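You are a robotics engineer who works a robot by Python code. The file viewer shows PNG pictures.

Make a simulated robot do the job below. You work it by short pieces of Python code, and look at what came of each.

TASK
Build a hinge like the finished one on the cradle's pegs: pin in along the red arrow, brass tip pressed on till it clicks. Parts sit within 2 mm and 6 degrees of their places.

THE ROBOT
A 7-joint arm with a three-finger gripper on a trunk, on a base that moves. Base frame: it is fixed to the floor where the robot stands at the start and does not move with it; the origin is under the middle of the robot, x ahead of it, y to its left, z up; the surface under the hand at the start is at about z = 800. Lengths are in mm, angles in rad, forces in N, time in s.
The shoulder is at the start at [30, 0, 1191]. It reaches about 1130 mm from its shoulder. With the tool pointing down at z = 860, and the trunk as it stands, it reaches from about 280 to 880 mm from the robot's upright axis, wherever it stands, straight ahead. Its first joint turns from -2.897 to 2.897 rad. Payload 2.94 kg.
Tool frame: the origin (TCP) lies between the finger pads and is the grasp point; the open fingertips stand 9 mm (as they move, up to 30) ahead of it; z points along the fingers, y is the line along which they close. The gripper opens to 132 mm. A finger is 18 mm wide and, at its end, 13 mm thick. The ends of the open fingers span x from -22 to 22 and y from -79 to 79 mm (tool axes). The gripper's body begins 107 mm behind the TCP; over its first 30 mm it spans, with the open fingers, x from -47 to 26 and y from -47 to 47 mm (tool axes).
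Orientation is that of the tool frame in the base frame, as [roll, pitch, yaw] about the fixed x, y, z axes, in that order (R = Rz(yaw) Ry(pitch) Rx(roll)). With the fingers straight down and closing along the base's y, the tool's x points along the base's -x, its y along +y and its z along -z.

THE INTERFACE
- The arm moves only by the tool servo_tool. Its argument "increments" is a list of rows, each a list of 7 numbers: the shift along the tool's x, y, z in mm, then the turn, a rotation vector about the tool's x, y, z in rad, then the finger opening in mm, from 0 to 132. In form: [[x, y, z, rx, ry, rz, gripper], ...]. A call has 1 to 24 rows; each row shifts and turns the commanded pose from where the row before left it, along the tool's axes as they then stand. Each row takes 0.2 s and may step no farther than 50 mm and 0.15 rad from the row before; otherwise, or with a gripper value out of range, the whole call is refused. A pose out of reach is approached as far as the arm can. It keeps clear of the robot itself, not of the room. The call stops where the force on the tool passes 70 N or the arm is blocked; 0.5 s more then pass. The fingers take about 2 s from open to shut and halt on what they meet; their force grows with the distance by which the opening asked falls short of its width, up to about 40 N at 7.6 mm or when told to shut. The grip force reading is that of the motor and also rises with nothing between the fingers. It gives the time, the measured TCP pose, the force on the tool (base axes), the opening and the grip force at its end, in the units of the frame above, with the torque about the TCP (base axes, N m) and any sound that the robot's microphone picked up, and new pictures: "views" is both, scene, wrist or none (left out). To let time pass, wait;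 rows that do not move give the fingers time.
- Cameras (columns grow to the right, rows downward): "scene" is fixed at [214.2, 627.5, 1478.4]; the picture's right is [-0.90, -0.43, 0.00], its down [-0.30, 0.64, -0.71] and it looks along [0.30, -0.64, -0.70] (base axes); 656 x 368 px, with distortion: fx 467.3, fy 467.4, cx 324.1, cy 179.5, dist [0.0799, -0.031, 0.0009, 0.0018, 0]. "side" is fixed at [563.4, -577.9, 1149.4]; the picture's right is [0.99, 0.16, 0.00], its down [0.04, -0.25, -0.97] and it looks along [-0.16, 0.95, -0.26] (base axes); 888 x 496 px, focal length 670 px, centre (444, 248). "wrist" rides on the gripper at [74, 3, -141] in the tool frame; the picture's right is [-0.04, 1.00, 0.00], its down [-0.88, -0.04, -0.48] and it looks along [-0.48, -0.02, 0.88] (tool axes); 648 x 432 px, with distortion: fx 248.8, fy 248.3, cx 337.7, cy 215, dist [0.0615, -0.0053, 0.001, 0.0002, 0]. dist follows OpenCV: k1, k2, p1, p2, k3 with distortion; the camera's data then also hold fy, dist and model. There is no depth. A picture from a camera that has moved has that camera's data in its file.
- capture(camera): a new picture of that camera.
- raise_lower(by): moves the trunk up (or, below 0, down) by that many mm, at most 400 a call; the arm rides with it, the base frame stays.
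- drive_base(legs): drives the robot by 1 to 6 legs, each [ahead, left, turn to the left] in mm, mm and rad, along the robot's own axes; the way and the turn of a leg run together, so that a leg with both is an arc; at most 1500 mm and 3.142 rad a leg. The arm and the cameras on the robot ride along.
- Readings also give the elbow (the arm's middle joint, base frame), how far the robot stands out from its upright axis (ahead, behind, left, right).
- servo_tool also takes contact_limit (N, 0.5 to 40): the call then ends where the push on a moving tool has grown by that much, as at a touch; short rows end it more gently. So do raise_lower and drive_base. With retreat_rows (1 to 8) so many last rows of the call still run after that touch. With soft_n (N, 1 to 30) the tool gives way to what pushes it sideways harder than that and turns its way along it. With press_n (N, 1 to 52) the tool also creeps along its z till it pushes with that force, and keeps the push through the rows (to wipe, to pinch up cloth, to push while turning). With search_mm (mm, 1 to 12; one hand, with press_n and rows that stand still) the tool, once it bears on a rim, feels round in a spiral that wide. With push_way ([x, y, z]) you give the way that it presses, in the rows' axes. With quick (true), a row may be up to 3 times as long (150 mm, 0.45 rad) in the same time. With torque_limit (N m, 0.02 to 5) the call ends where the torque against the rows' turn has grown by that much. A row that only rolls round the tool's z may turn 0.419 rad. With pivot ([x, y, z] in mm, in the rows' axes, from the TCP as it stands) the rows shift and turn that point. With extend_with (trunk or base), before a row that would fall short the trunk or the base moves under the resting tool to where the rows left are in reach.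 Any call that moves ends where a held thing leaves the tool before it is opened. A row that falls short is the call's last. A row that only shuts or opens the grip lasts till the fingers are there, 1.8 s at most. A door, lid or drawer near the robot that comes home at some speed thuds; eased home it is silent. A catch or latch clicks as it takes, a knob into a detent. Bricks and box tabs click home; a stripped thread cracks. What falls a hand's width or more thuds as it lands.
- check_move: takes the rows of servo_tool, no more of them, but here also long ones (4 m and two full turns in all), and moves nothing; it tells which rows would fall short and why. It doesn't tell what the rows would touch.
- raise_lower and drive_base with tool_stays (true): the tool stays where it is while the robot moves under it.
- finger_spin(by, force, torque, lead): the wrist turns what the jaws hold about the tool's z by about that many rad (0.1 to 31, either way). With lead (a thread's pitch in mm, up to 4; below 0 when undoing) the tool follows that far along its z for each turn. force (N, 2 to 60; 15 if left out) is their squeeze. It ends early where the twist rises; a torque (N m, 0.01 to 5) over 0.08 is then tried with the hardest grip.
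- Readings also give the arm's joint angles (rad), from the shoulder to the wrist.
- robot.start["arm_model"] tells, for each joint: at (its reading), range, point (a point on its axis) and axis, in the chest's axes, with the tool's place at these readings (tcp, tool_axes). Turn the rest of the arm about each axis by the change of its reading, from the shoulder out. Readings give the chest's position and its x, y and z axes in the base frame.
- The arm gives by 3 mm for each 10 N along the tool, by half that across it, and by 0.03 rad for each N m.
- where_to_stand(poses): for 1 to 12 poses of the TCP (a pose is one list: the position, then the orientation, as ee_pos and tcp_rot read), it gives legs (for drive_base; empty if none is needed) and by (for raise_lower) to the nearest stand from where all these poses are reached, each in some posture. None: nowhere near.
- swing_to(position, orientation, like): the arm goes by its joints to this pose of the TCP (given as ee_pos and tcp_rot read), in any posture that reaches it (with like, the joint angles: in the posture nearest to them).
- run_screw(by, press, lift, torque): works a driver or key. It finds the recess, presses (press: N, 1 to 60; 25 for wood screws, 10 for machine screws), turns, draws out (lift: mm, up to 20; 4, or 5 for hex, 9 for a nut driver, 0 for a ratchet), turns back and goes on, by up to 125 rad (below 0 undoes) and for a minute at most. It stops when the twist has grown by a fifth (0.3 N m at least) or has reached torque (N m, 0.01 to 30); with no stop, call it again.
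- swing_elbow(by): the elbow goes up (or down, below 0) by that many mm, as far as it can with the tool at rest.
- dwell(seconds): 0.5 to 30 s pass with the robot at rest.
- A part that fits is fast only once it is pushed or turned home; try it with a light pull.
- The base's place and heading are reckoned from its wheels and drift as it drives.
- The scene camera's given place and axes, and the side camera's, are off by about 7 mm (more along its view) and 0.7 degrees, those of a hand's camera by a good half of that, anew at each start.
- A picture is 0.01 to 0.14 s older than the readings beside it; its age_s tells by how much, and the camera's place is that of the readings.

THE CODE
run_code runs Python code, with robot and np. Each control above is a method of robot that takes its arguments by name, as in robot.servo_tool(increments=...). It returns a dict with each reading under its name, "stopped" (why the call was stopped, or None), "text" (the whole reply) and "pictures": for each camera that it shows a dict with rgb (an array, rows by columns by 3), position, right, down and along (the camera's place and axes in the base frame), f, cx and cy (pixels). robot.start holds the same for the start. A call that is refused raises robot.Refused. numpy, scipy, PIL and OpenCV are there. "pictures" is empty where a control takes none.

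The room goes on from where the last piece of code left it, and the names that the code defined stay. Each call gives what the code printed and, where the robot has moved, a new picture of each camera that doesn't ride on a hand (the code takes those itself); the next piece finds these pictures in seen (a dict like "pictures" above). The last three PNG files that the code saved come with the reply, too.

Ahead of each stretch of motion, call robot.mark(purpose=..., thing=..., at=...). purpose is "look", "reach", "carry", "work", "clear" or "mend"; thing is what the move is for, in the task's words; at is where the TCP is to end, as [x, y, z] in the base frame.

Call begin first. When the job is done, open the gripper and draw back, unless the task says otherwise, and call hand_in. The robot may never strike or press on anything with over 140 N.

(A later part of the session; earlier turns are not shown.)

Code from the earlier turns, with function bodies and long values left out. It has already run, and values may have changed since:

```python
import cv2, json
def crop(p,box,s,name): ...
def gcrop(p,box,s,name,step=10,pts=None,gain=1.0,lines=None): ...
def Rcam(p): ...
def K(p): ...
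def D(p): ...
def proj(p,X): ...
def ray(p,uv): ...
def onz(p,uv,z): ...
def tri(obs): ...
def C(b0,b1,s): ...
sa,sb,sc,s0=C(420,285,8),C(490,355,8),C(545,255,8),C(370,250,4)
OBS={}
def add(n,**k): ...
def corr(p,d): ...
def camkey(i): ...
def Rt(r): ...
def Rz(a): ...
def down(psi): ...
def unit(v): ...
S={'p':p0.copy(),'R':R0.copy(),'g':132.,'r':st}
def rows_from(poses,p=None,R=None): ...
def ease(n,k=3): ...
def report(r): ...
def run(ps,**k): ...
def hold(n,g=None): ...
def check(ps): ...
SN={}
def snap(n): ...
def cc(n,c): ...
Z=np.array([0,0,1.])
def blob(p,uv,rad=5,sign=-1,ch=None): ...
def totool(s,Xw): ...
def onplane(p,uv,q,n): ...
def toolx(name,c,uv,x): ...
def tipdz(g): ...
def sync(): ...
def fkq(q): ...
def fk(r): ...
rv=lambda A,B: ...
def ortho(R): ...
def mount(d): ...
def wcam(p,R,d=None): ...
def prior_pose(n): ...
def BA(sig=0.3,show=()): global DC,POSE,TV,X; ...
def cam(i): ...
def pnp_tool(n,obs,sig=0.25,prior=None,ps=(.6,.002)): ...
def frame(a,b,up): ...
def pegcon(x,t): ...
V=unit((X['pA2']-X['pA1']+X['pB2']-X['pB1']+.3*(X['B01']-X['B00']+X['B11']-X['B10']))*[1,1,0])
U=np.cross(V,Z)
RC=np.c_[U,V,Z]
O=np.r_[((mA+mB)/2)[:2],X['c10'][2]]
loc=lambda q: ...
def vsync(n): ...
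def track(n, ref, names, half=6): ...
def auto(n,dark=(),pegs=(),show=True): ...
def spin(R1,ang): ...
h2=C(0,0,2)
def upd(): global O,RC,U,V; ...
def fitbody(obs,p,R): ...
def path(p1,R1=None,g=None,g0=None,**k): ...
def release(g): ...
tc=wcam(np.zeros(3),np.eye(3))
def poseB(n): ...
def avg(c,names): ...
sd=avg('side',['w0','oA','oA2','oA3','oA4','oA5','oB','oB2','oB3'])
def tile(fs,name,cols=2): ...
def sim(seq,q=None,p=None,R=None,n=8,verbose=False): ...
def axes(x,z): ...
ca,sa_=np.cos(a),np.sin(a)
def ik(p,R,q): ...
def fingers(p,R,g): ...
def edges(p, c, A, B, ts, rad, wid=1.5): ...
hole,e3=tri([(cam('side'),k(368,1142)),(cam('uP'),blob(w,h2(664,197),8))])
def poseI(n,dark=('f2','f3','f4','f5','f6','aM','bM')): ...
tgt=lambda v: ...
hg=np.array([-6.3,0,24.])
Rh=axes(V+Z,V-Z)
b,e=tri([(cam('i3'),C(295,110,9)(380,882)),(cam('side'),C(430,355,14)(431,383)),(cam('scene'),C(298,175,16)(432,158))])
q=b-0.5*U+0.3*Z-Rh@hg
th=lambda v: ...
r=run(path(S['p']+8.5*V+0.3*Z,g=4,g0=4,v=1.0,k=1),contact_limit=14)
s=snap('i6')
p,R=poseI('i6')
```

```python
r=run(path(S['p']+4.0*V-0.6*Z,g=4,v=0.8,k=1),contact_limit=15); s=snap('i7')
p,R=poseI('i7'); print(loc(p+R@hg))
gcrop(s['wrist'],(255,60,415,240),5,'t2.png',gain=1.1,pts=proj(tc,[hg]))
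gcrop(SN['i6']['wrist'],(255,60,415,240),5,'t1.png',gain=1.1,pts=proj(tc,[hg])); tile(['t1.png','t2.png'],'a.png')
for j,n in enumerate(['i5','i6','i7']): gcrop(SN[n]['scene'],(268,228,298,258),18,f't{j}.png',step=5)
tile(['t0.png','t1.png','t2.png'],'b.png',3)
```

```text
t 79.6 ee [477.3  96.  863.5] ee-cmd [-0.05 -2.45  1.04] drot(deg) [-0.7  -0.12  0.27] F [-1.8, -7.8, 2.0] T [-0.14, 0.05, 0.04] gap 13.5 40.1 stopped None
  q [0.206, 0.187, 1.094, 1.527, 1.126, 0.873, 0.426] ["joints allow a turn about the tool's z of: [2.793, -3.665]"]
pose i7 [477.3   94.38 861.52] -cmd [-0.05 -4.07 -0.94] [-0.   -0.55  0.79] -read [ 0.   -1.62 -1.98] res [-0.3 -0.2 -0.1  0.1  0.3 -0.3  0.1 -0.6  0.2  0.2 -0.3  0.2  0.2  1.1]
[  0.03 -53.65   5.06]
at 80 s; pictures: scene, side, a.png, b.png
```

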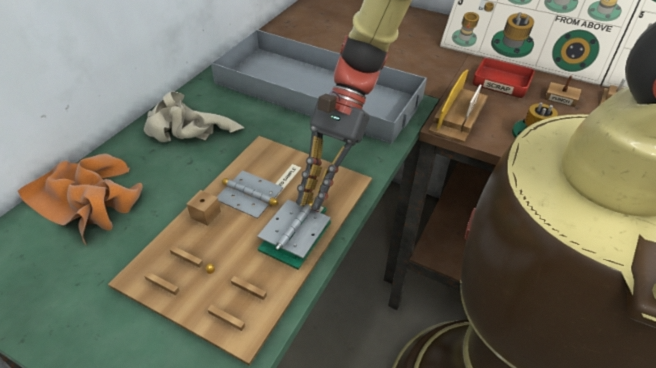

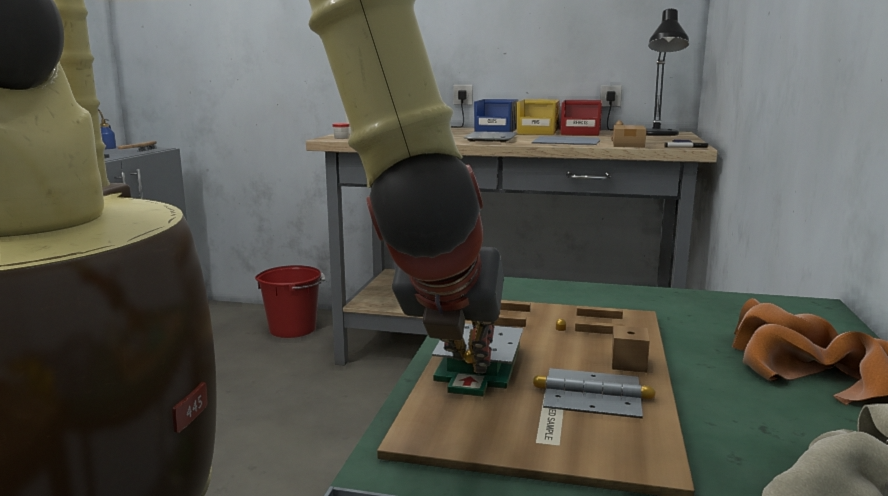

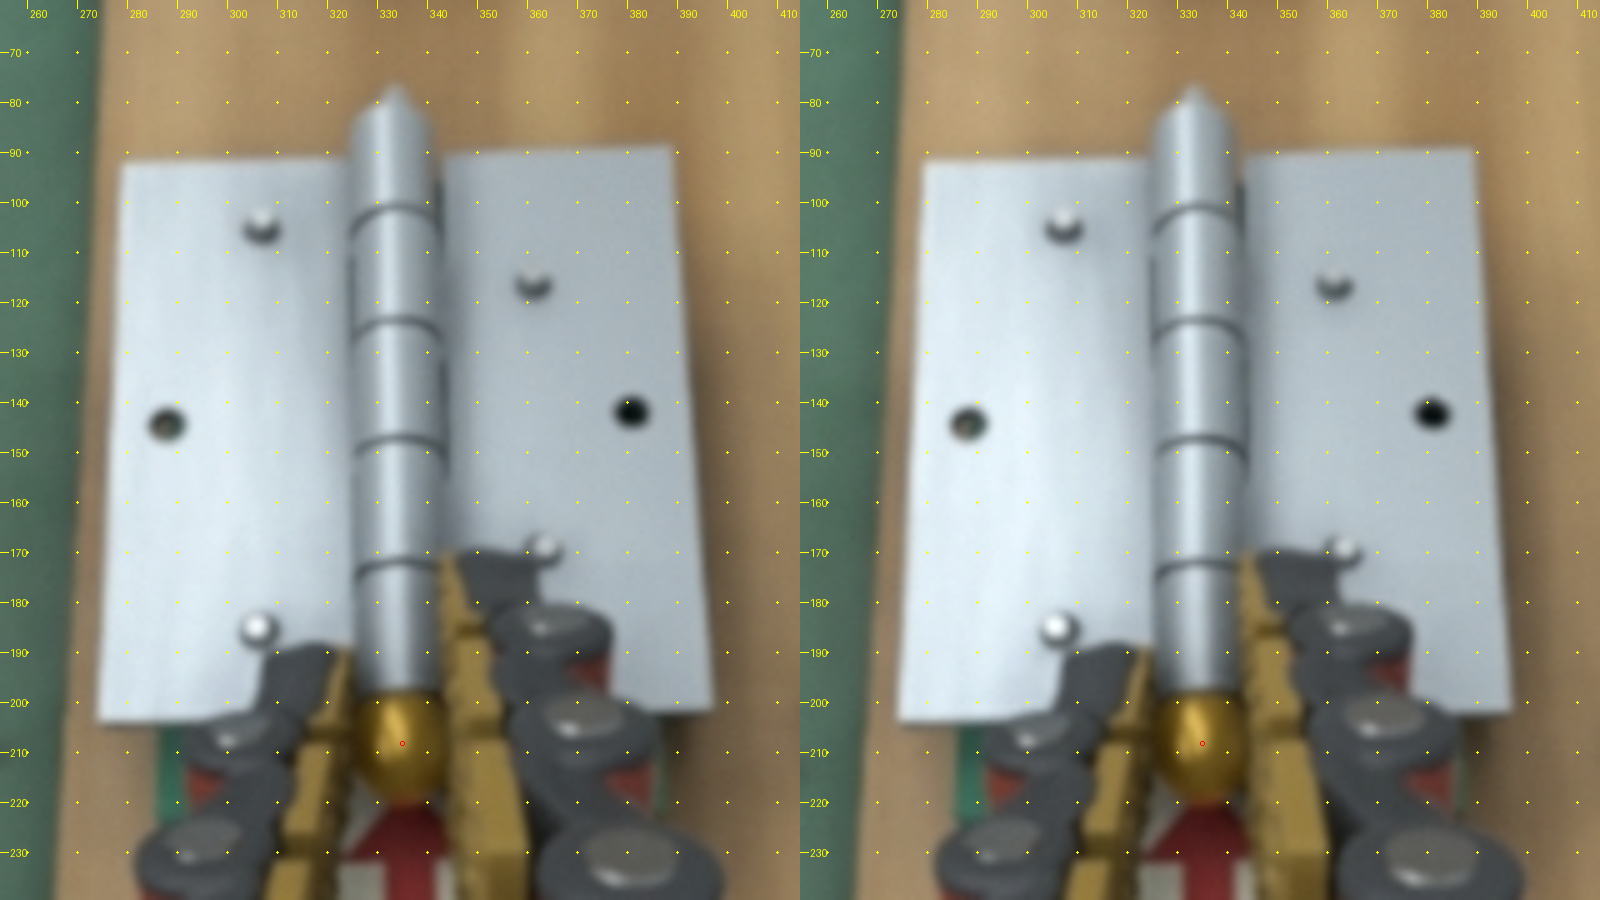

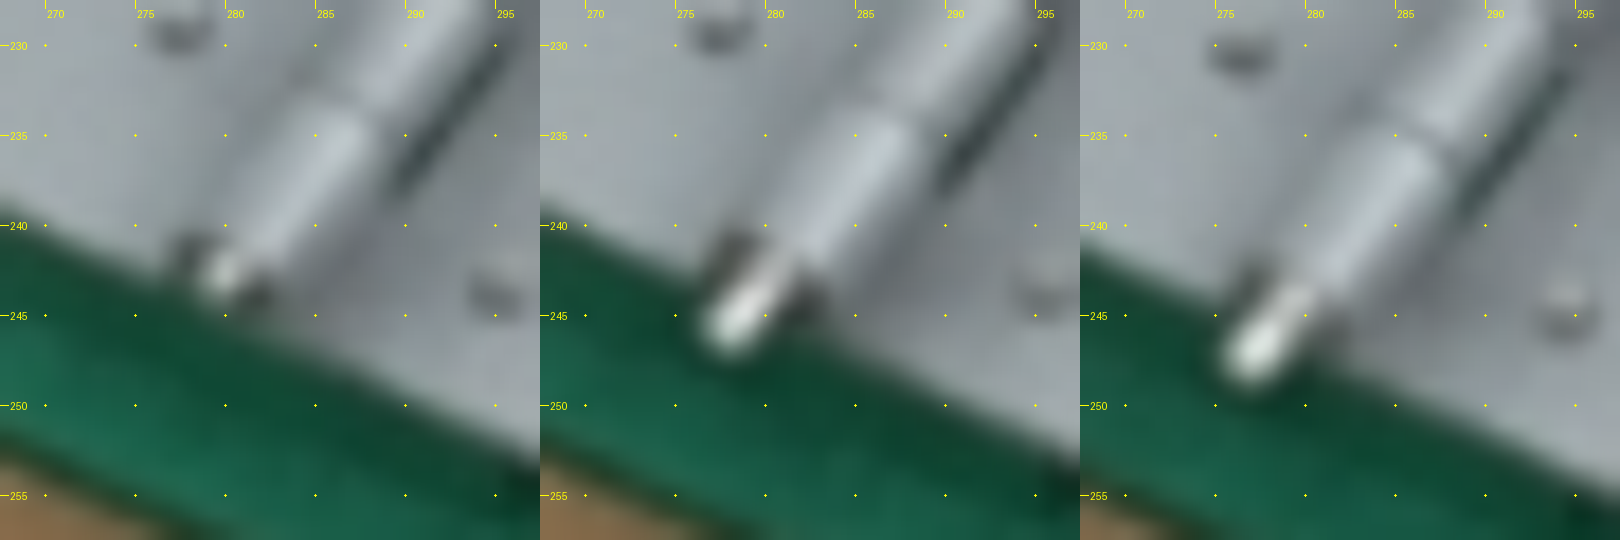

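```python
FS=('f2','f3','f4','f5','f6')
r=run(path(S['p']-5.0*V+0.4*Z,g=4,v=1.2,k=1)+[(S['p']-5.0*V+0.4*Z,S['R'],4)]*2); s=snap('i8')
for n in('i5','i6','i7','i8'):
    p,R=poseI(n,FS); w=SN[n]['wrist']
    print(n,loc(p+R@hg),[loc(onz(cam(n),blob(w,blob(w,proj(cam(n),X[k]+2*V)[0],8),6.5),X[k][2])) for k in('aM','bM')])
gcrop(s['wrist'],(255,60,415,240),5,'t2.png',gain=1.1,pts=proj(tc,[hg]))
gcrop(SN['i7']['wrist'],(255,60,415,240),5,'t1.png',gain=1.1,pts=proj(tc,[hg])); tile(['t1.png','t2.png'],'a.png')
for j,n in enumerate(['i6','i7','i8']): gcrop(SN[n]['scene'],(268,228,298,258),18,f't{j}.png',step=5)
tile(['t0.png','t1.png','t2.png'],'b.png',3)
```

```text
t 81.1 ee [476.8  91.7 862.1] ee-cmd [-0.26 -1.76 -0.76] drot(deg) [-0.47 -0.13 -0.02] F [-0.2, 0.4, -0.1] T [0.0, 0.01, -0.02] gap 13.5 40.4 stopped None
  q [0.218, 0.192, 1.094, 1.524, 1.121, 0.88, 0.422] ['mean force: [-0.14, 0.51, 1.01]', "joints allow a turn about the tool's z of: [2.793, -3.665]"]
pose i5 [477.27  86.   862.08] -cmd [ 0.65 -0.08 -1.69] [0.1  0.05 0.24] -read [0.27 0.2  0.08] res [-0.1  0.1 -0.  -0.1  0.  -0.1  0.   0.1  0.1  0.1]
i5 [  0.43 -62.     5.63] [array([-36.38,  -0.03,   3.9 ]), array([37.57, -0.31,  3.9 ])]
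pose i6 [477.21  92.9  863.11] -cmd [ 0.09 -1.55  0.04] [-0.58 -0.14  0.04] -read [0.31 1.2  0.41] res [-0.1  0.1 -0.  -0.2  0.1 -0.1  0.   0.   0.1  0.1]
i6 [  0.04 -55.36   6.52] [array([-36.61,  -0.17,   3.9 ]), array([37.28, -0.4 ,  3.9 ])]
pose i7 [477.24  96.53 863.2 ] -cmd [-0.11 -1.91  0.74] [-0.58 -0.12  0.15] -read [-0.06  0.53 -0.3 ] res [-0.1  0.1 -0.  -0.1  0.1 -0.1 -0.1  0.   0.1  0.1]
i7 [ -0.17 -51.73   6.61] [array([-36.73,   3.56,   3.9 ]), array([37.06,  3.06,  3.9 ])]
pose i8 [477.29  93.36 862.43] -cmd [ 0.23 -0.09 -0.43] [-0.4  -0.15  0.07] -read [0.49 1.66 0.33] res [-0.1  0.1 -0.  -0.1  0.1 -0.1  0.   0.  -0.   0.1]
i8 [  0.09 -54.82   5.88] [array([-36.64,   3.18,   3.9 ]), array([37.1 ,  3.36,  3.9 ])]
at 81 s; pictures: scene, side, a.png, b.png
```

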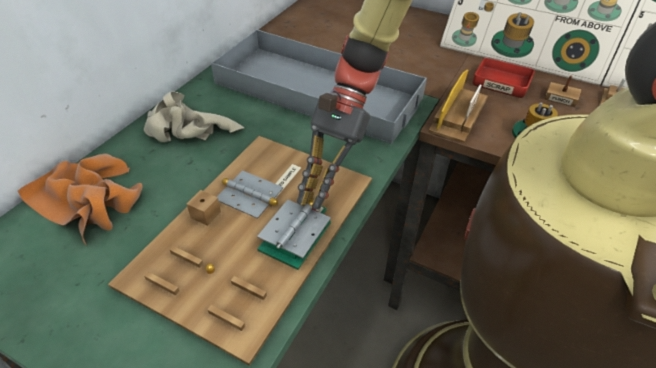

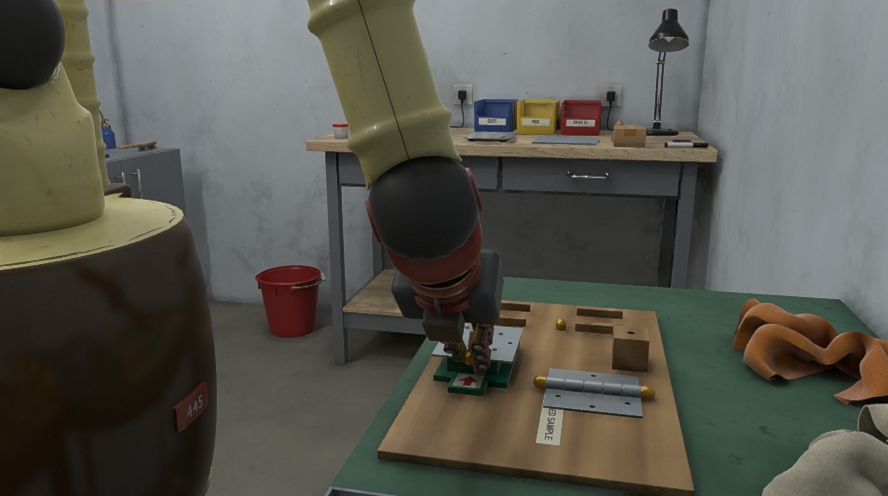

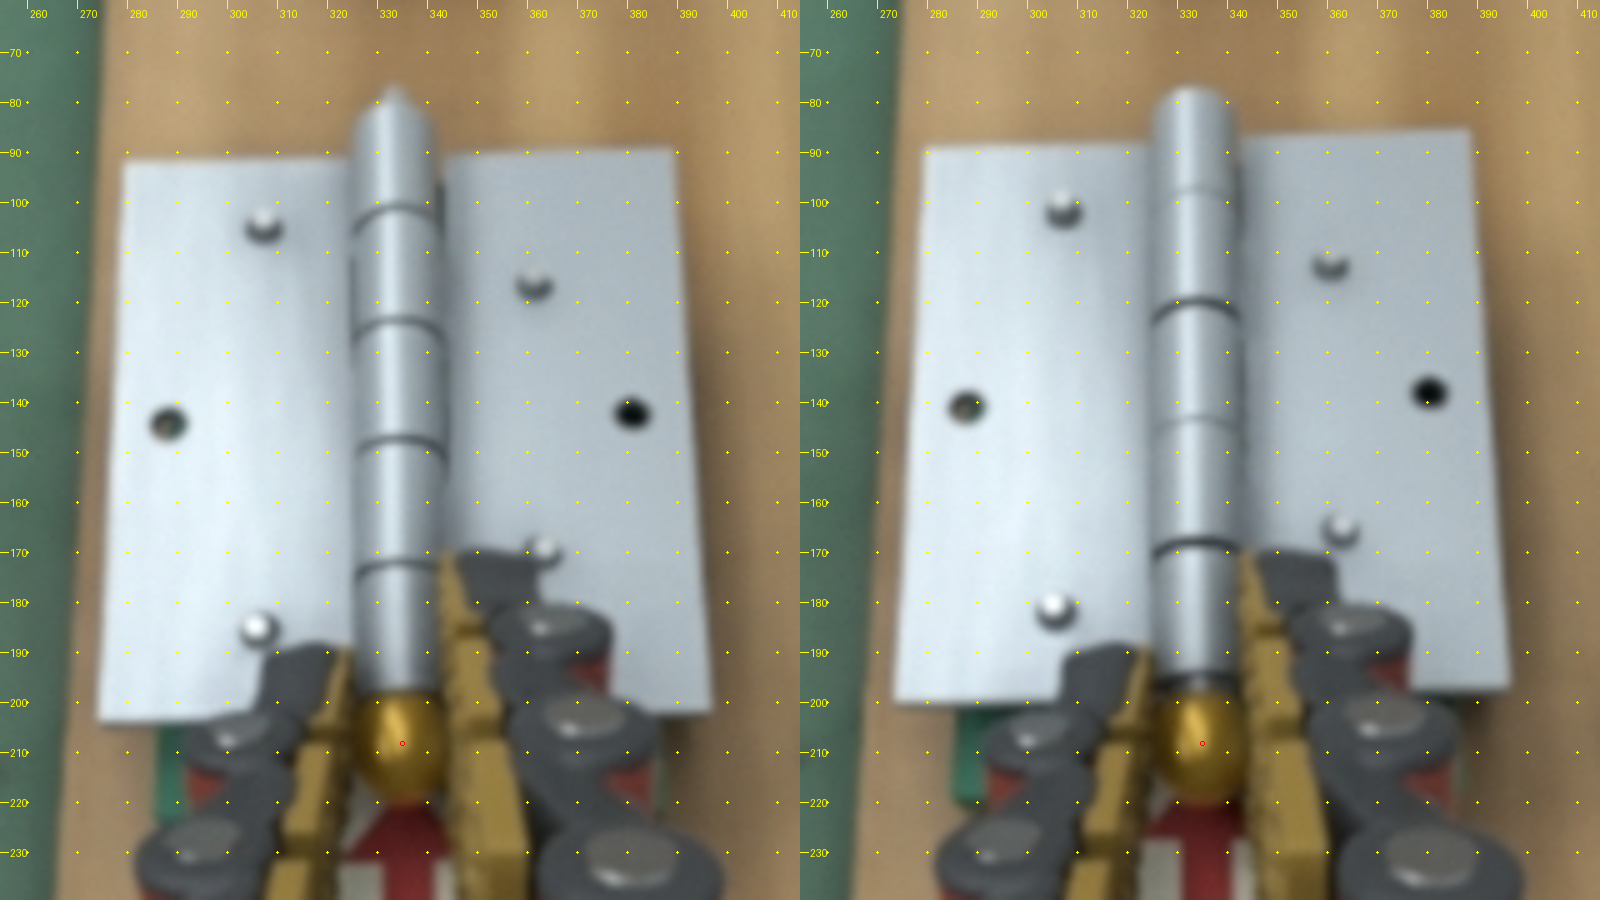

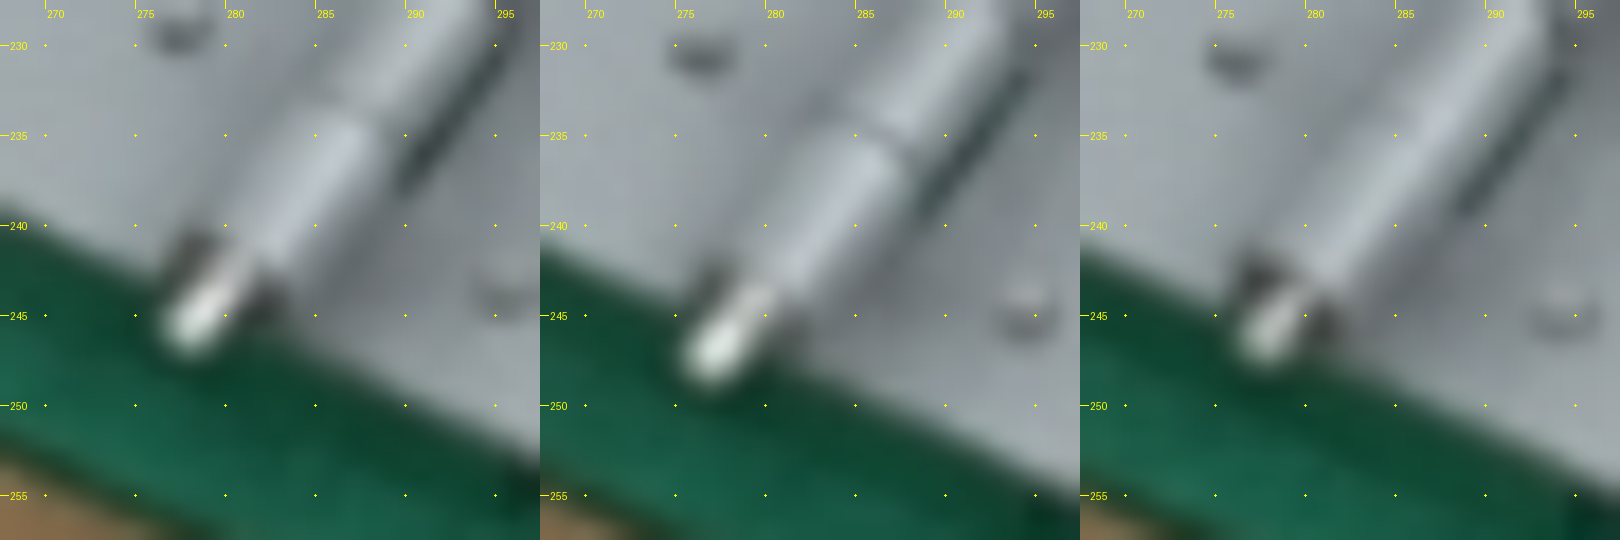

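```python
vsync('i8')
r=run(path(S['p']+3.9*V+0.2*Z,g=4,v=1.0,k=1),contact_limit=4.5); s=snap('i9')
n='i9'; p,R=poseI(n,FS); w=SN[n]['wrist']
print(n,loc(p+R@hg),[loc(onz(cam(n),blob(w,blob(w,proj(cam(n),X[k]+3*V)[0],8),6.5),X[k][2])) for k in('aM','bM')])
gcrop(s['wrist'],(255,60,415,240),5,'a.png',gain=1.1)
# length of the finished sample
ax0=(X['f1']+X['f3']+X['f5']+X['f6'])/4+[0,0,3.6]; us=unit(X['f3']-X['f1']); 
for nm,c,uv in[('tip end',cam('side'),(532.6,381.5)),('tip mouth',cam('side'),(545.5,381.8)),('head base',cam('side'),(640.7,391)),('head end',cam('side'),(655,392)),('tip end',cam('gA'),(353.6,302)),('tip end',cam('i0'),h2(826,243)),('head end',cam('i0'),h2(1154,228))]:
    d=ray(c,uv); nn=np.cross(us,np.cross(d,us)); print(nm,(onplane(c,uv,ax0,unit(nn))-ax0)@us,'view angle',np.degrees(np.arcsin(d@us)).round())
```

```text
t 82.3 ee [478.2  95.8 863.1] ee-cmd [ 0.68 -1.46  0.47] drot(deg) [-0.36  0.12  0.1 ] F [-2.0, -2.2, -1.5] T [-0.11, 0.04, 0.05] gap 13.5 39.9 stopped None
  q [0.208, 0.188, 1.093, 1.527, 1.124, 0.874, 0.428] ["joints allow a turn about the tool's z of: [2.793, -3.665]"]
pose i9 [477.7   96.35 863.23] -cmd [ 0.18 -0.9   0.6 ] [-0.18  0.13  0.09] -read [-0.5   0.55  0.13] res [-0.1  0.1 -0.  -0.1  0.  -0.1 -0.   0.   0.1  0.1]
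i9 [  0.25 -51.88   6.64] [array([-36.55,   3.7 ,   3.9 ]), array([37.28,  3.32,  3.9 ])]
tip end -65.14244176581873 view angle -4.0
tip mouth -50.9879494304204 view angle -3.0
head base 50.52045739909152 view angle 4.0
head end 65.23881510786023 view angle 6.0
tip end -65.30548888651529 view angle -10.0
tip end -65.90151839353966 view angle 14.0
head end 67.81668378886897 view angle 39.0
at 82 s; pictures: scene, side, a.png
```

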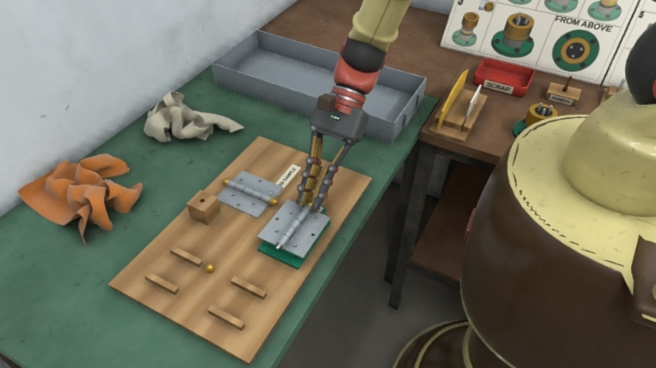

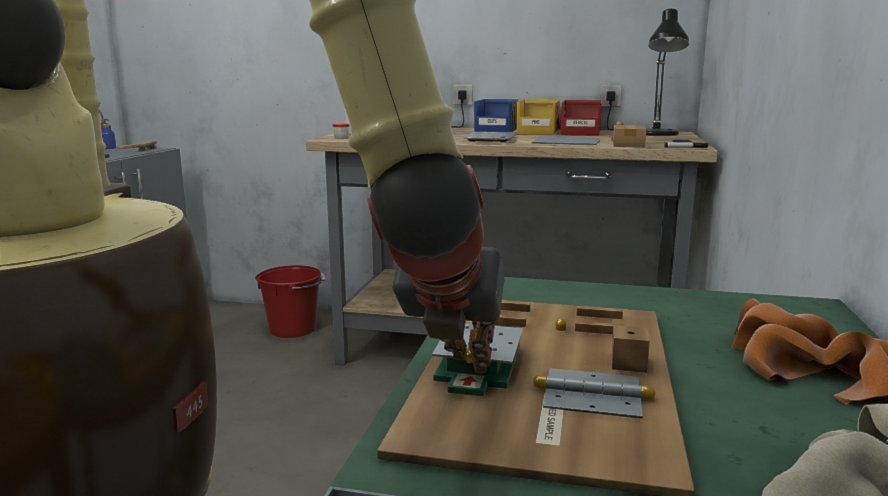

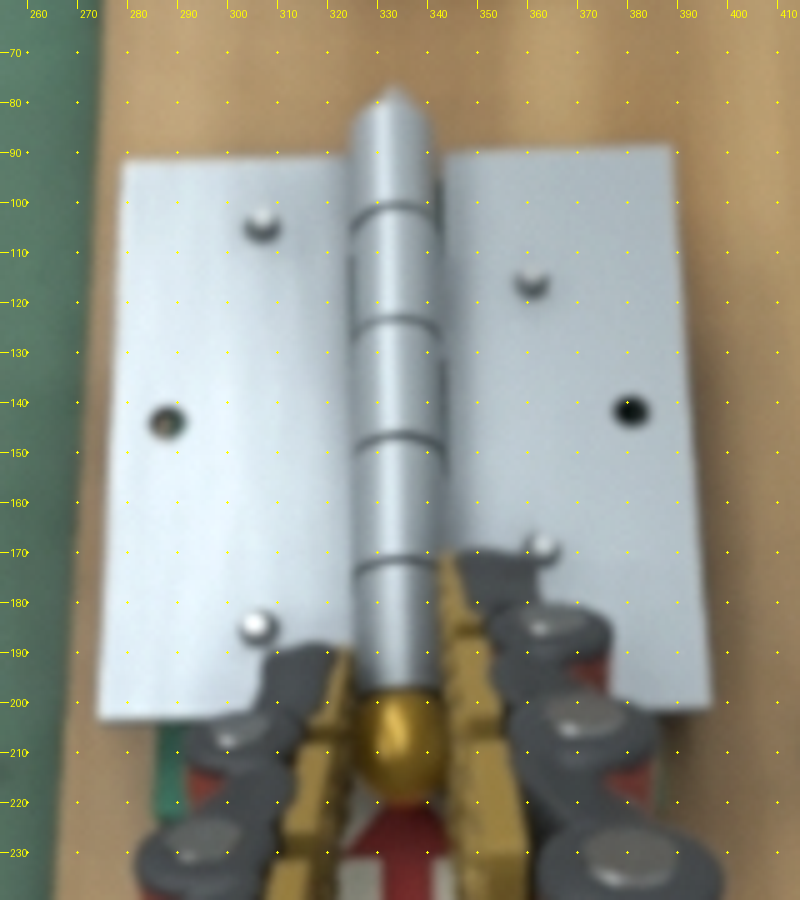

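```python
def tipmodel(c,ax,r=6.6,hc=8.0,H=14.2):
    e1=unit(np.cross(ax,[.3,.9,.2])); e2=np.cross(ax,e1); th=np.linspace(0,2*np.pi,48,endpoint=False); ring=np.outer(np.cos(th),e1)+np.outer(np.sin(th),e2)
    return np.concatenate([c+r*ring]+[c+ax*(hc+(H-hc)*np.sin(f))+r*np.cos(f)*ring for f in np.linspace(0,np.pi/2,12)])
def hull(c,Pts):
    q=proj(c,Pts); i=cv2.convexHull(q.astype(np.float32),returnPoints=False).ravel(); q=q[i]; return np.r_[q,q[:1]]
ZB=809.1
b,e=tri([(cam('cB'),(385.8,43.8)),(cam('hB2'),(377.7,51.8)),(cam('side'),(560.4,324.2)),(cam('scene'),OBS['tip']['scene'])]); print(b,e)
TB=np.r_[b[:2],ZB]; M=tipmodel(TB,Z)
gcrop(sd,(545,310,575,340),18,'t1.png',step=5,gain=1.5,lines=[hull(cam('side'),M)]); gcrop(SN['cB']['wrist'],(362,18,412,68),11,'t2.png',step=5,gain=1.4,lines=[hull(cam('cB'),M)])
gcrop(SN['hB2']['wrist'],(353,26,403,76),11,'t3.png',step=5,gain=1.4,lines=[hull(cam('hB2'),M)]); gcrop(SN['hA']['wrist'],(302,354,332,384),18,'t4.png',step=5,gain=1.3,lines=[hull(cam('hA'),M)])
tile(['t1.png','t2.png','t3.png','t4.png'],'a.png')
print('rail A1 near-front-bottom',onz(cam('side'),sc(241,606),ZB)-TB,'top corners',[onz(cam('hB2'),h2(*u),ZB+12)-TB for u in[(743,22),(779,19)]])
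k=C(420,290,9); print('rail B',[loc(onz(cam('side'),k(*u),ZB)) for u in[(951,331),(991,196),(603,168)]])
```

```text
[578.36 289.2  815.72] [ 0.22 -0.28 -0.47  0.35  0.    0.22  0.18 -0.53]
rail A1 near-front-bottom [19.26 -1.52  0.  ] top corners [array([18.55,  3.89, 12.  ]), array([18.09, -5.86, 12.  ])]
rail B [array([ 41.89, 133.71, -25.95]), array([ 41.93, 193.87, -25.95]), array([-21.53, 193.1 , -25.95])]
at 82 s; pictures: a.png
```

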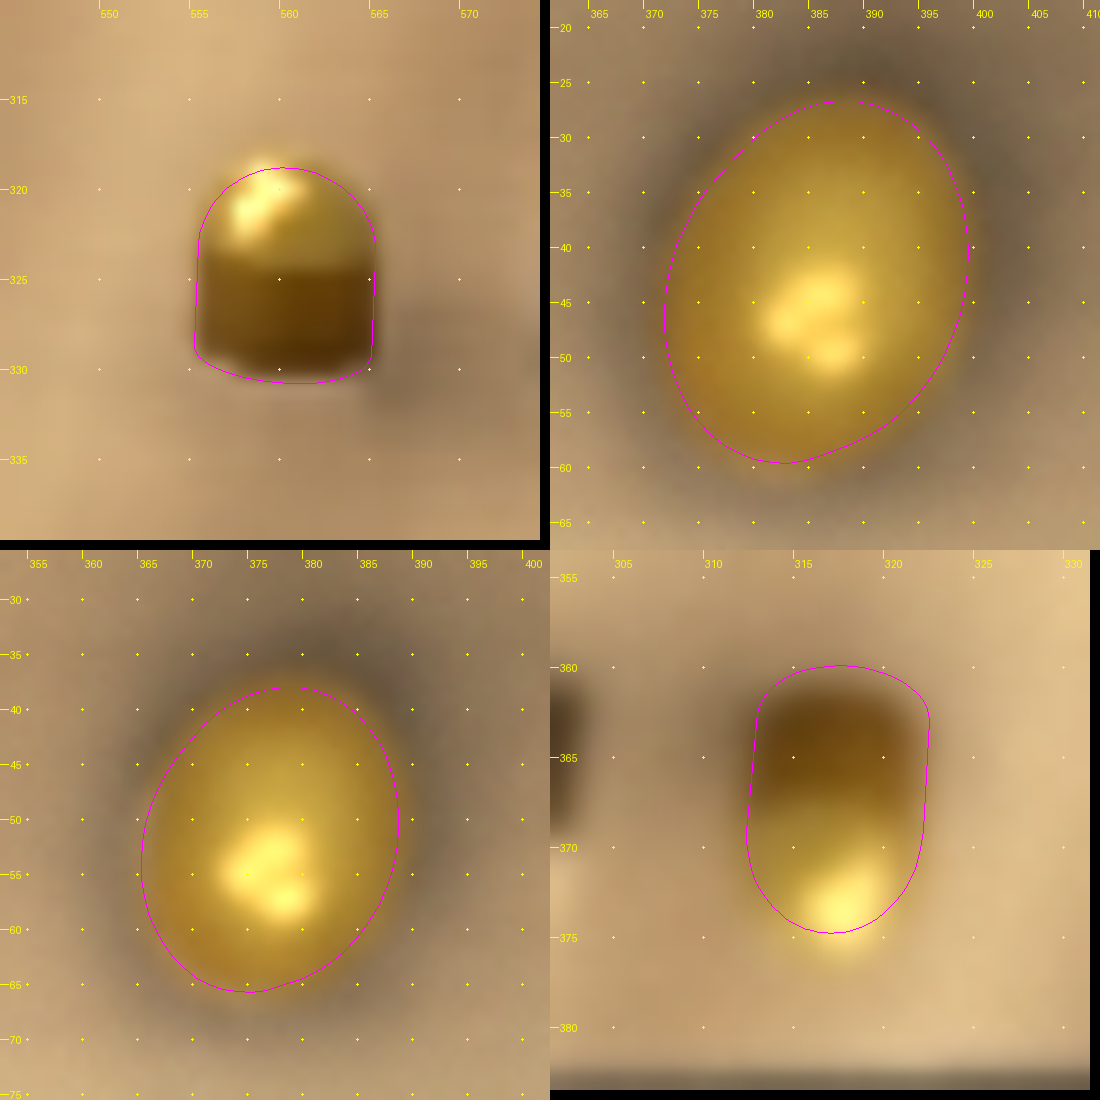

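```python
ZB=809.4; TB[2]=ZB
D_=Rz(5)@U; Rtip=axes(-D_*ca-Z*sa_,D_*sa_-Z*ca); tcn=np.array([6,0,25.]); pt=TB+7.5*Z-Rtip@tcn; print(pt)
vsync('i9')
hv=pt+[0,0,13]
ps=path(hv,Rtip,22,g0=24,ctrl=[S['p']+[0,-12,60],S['p']+[10,40,90],hv+[0,0,60]],rs=(.1,.88),v=24)
for p,R,g in ps:
    F=fingers(p,R,g); print(loc(F[F[:,2].argmin()]),round(g))
sim([('hv',hv,Rtip)]); check(ps)
robot.mark(purpose='clear',thing='hinge pin',at=(S['p']+[0,0,30]).tolist())
release(24); snap('i10')
robot.mark(purpose='reach',thing='brass tip',at=pt.tolist())
r=run(ps); s=snap('hT')
gcrop(s['wrist'],(0,0,648,432),2,'a.png',step=50,pts=proj(cam('hT'),np.array(list(X.values()))))
gcrop(s['side'],(420,290,590,400),7,'b.png',gain=1.5)
```

```text
[579.03 289.21 842.6 ]
[ 12.37 -59.7   -3.41] 24
[ 12.71 -60.26   7.1 ] 24
[ 14.51 -57.25  22.5 ] 24
[ 19.26 -49.25  35.75] 24
[ 25.44 -37.34  45.06] 24
[ 32.41 -23.65  50.99] 23
[ -4.26 -19.54  52.89] 23
[ 4.88 -9.48 52.93] 23
[14.68  0.86 52.02] 23
[25.01 11.47 50.4 ] 23
[35.77 22.38 48.22] 23
[46.85 33.59 45.52] 23
[58.12 45.1  42.28] 23
[51.98 61.06 37.81] 23
[62.97 71.05 32.01] 22
[ 61.29 123.37  25.1 ] 22
[ 67.44 131.49  14.08] 22
[ 71.91 140.25   1.84] 22
[ 73.61 143.51  -7.96] 22
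[ 73.84 143.95 -13.2 ] 22
hv [-0.53  0.26  1.07  1.16 -0.22  0.48  0.69] turn 107 min|q6| 0.48
every row is in reach
t 83.3 ee [478.5  95.9 864.2] ee-cmd [ 0.8  -0.45  0.97] drot(deg) [ 0.1  -0.03 -0.33] F [-0.1, 0.2, 0.7] T [-0.02, -0.01, -0.01] gap 24.5 0.1 stopped None
  q [0.209, 0.19, 1.094, 1.525, 1.127, 0.878, 0.426] ['mean force: [-0.83, -1.04, -0.74]', "joints allow a turn about the tool's z of: [2.793, -3.665]"]
t 88.2 ee [579.1 290.  856.5] ee-cmd [0.07 0.79 0.9 ] drot(deg) [ 0.25  0.15 -0.49] F [-0.4, -0.6, 0.5] T [0.02, 0.01, -0.01] gap 24.5 0.0 stopped None
  q [-0.525, 0.337, 0.88, 1.326, -0.237, 0.419, 0.714] ["joints allow a turn about the tool's z of: [2.269, -3.665]"]
at 88 s; pictures: scene, side, a.png, b.png
```

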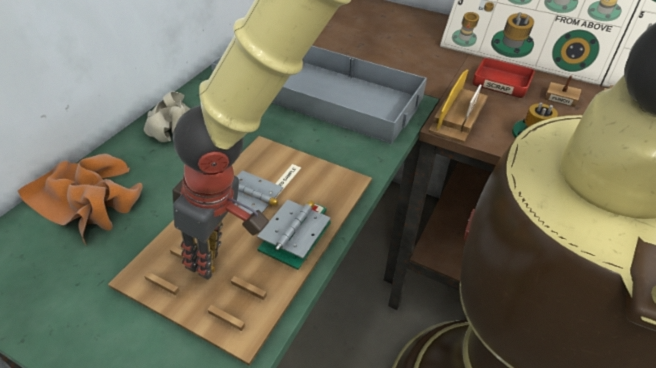

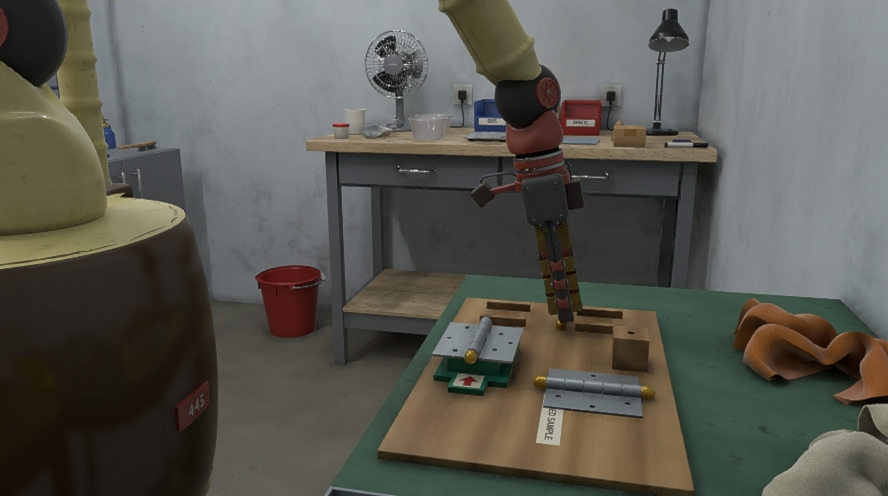

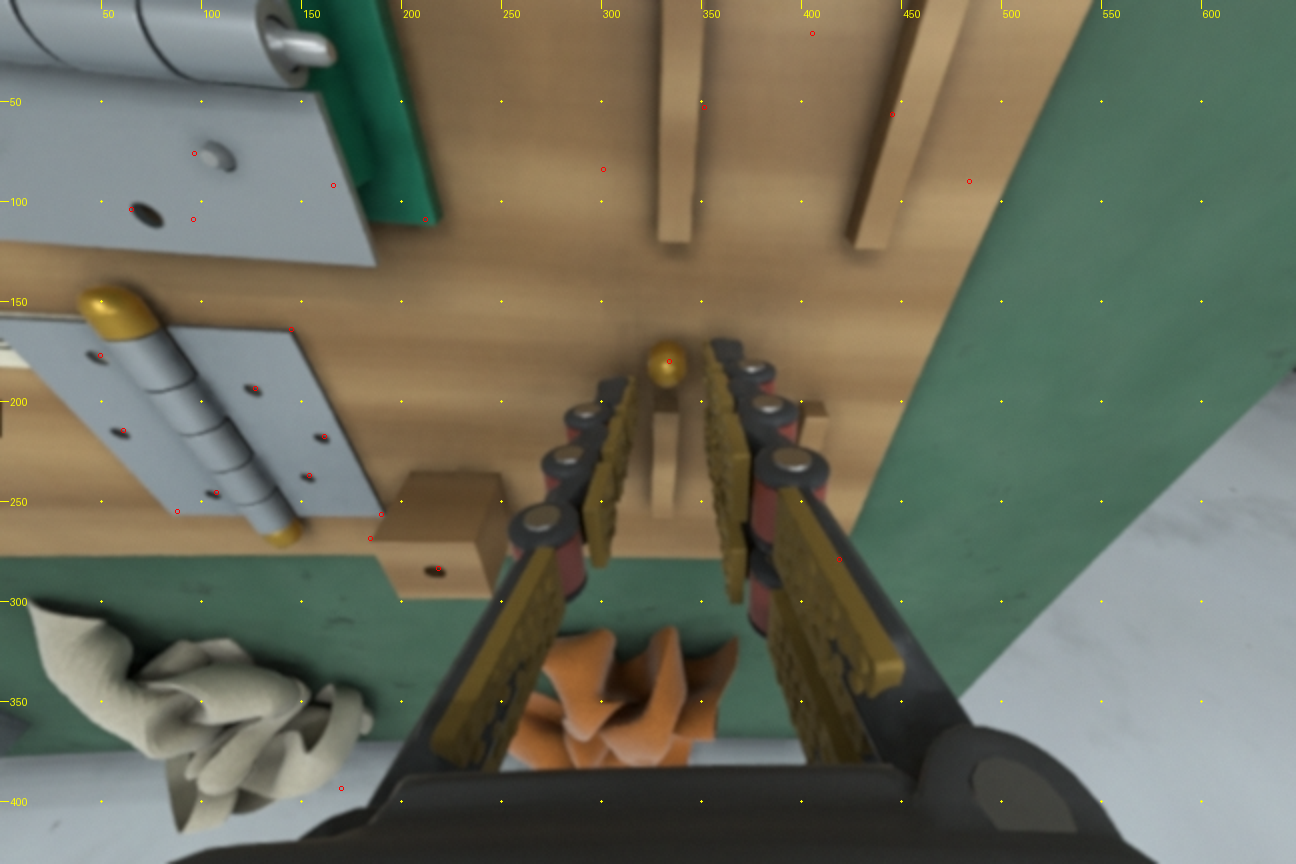

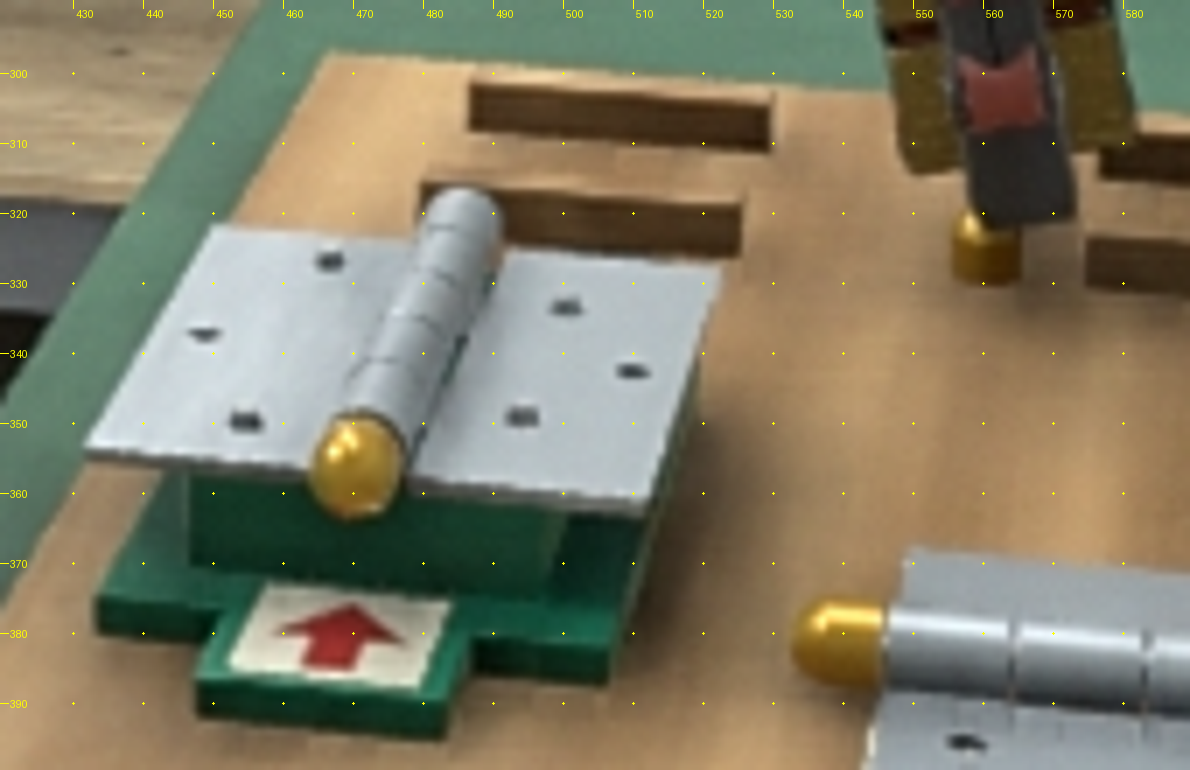

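```python
X['hole']=hole
p,R=poseI('hT',FS+('hole',)); w=s['wrist']
M=tipmodel(TB,Z,6.9,7.7,14.5)
gcrop(w,(313,161,353,201),16,'t1.png',step=5,gain=1.3,lines=[hull(cam('hT'),M)])
zt=17.3+tipdz(24.5)
gcrop(s['side'],(542,295,587,335),16,'t2.png',step=5,gain=1.6,lines=[hull(cam('side'),M)],pts=proj(cam('side'),[p+R@np.array(q) for q in[(22,12.2,zt),(-22,12.2,zt),(9,-24,zt),(-9,-24,zt)]]))
tile(['t1.png','t2.png'],'a.png')
gcrop(w,(115,0,185,55),16,'b.png',step=5,gain=1.2)
print(zt,(TB+7.5*Z-p)@R)
```

```text
pose hT [578.58 290.41 856.24] -cmd [-0.45  1.2   0.64] [ 0.36  0.15 -0.46] -read [-0.52  0.41 -0.26] res [-0.  -0.   0.1  0.   0.1 -0.1 -0.1 -0.  -0.  -0.  -0.   0. ]
30.387498680042224 [ 8.32 -1.46 38.44]
at 88 s; pictures: a.png, b.png
```

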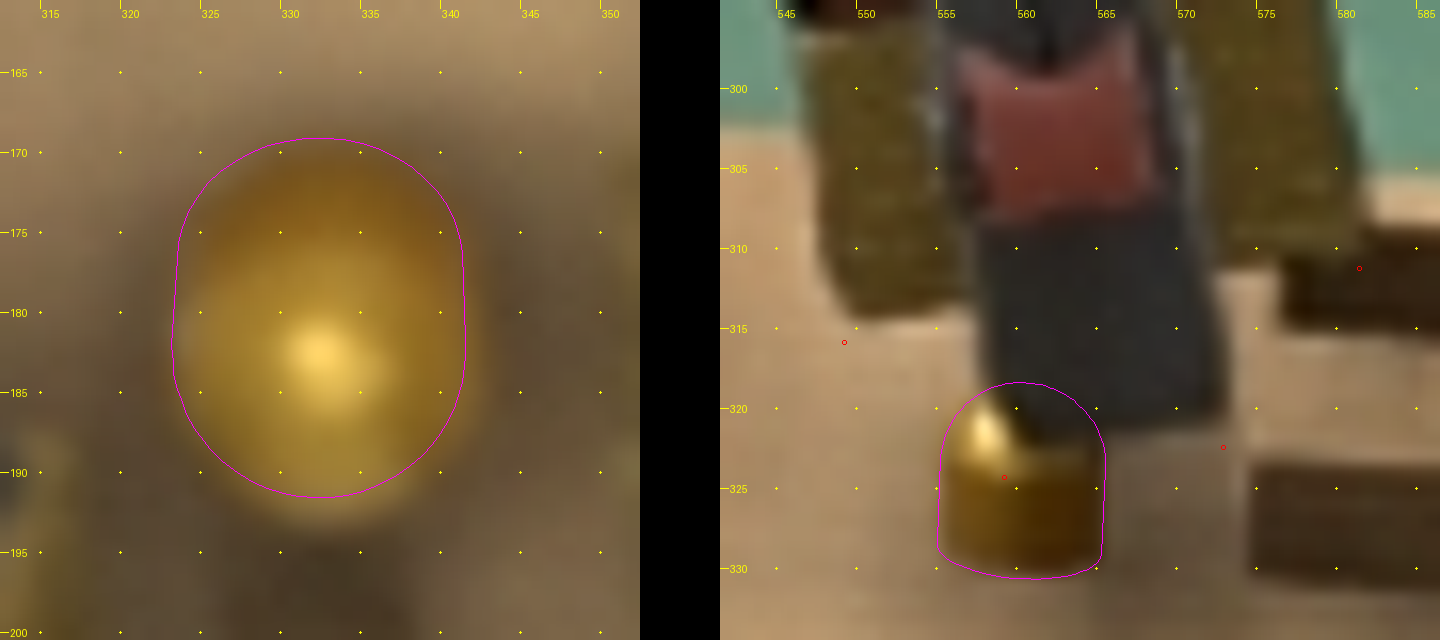

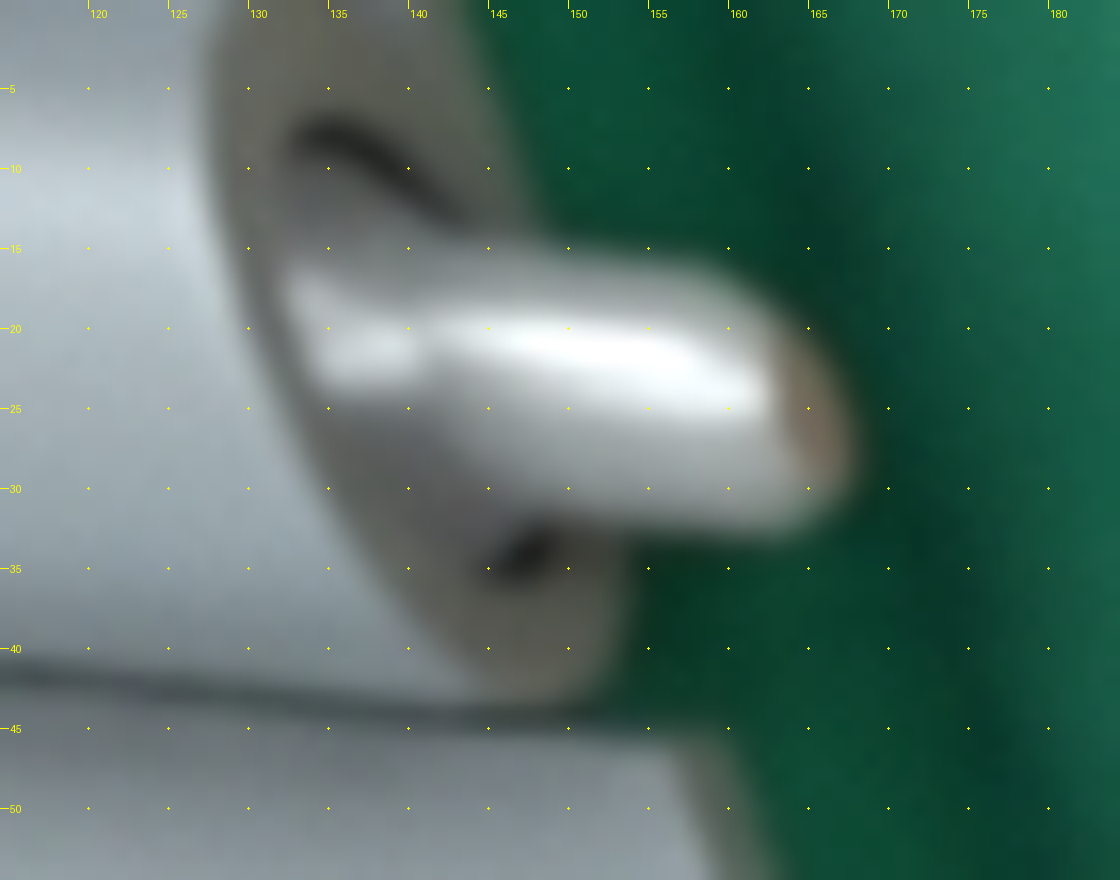

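```python
vsync('hT'); q=pt+[0.8,0.3,-1.2]
r=run(path(q,Rtip,19,g0=24,ctrl=[q+[0,0,11]],rs=(0,.4),gs=(0,.3),v=2.5,k=2),contact_limit=3); s=snap('gT')
p,R=poseI('gT',FS+('hole',)); w=s['wrist']
gcrop(w,(303,161,363,221),11,'t1.png',step=5,gain=1.3,lines=[hull(cam('gT'),M)])
zt=17.3+tipdz(19)
gcrop(s['side'],(542,295,587,340),16,'t2.png',step=5,gain=1.6,lines=[hull(cam('side'),M)],pts=proj(cam('side'),[p+R@np.array(q) for q in[(22,9.5,zt),(-22,9.5,zt),(9,-21,zt),(-9,-21,zt)]]))
tile(['t1.png','t2.png'],'a.png')
print(zt,(TB+7.5*Z-p)@R,(p+R@np.array([22,9.5,zt]))[2])
```

```text
t 90.1 ee [580.9 288.3 841.5] ee-cmd [ 1.07 -1.21  0.1 ] drot(deg) [-0.02 -0.38 -0.09] F [-0.4, 0.3, 1.3] T [0.04, 0.07, 0.01] gap 19.2 0.2 stopped None
  q [-0.524, 0.36, 0.892, 1.311, -0.267, 0.396, 0.733] ["joints allow a turn about the tool's z of: [2.269, -3.84]"]
pose gT [581.34 287.83 842.35] -cmd [ 1.51 -1.68  0.94] [-0.06 -0.4  -0.04] -read [ 0.44 -0.47  0.85] res [ 0.   0.   0.1 -0.   0.1 -0.1 -0.1  0.  -0.1  0.  -0.   0.1]
29.997087512903224 [ 8.33  1.48 24.22] 808.3133581205901
at 90 s; pictures: scene, side, a.png
```

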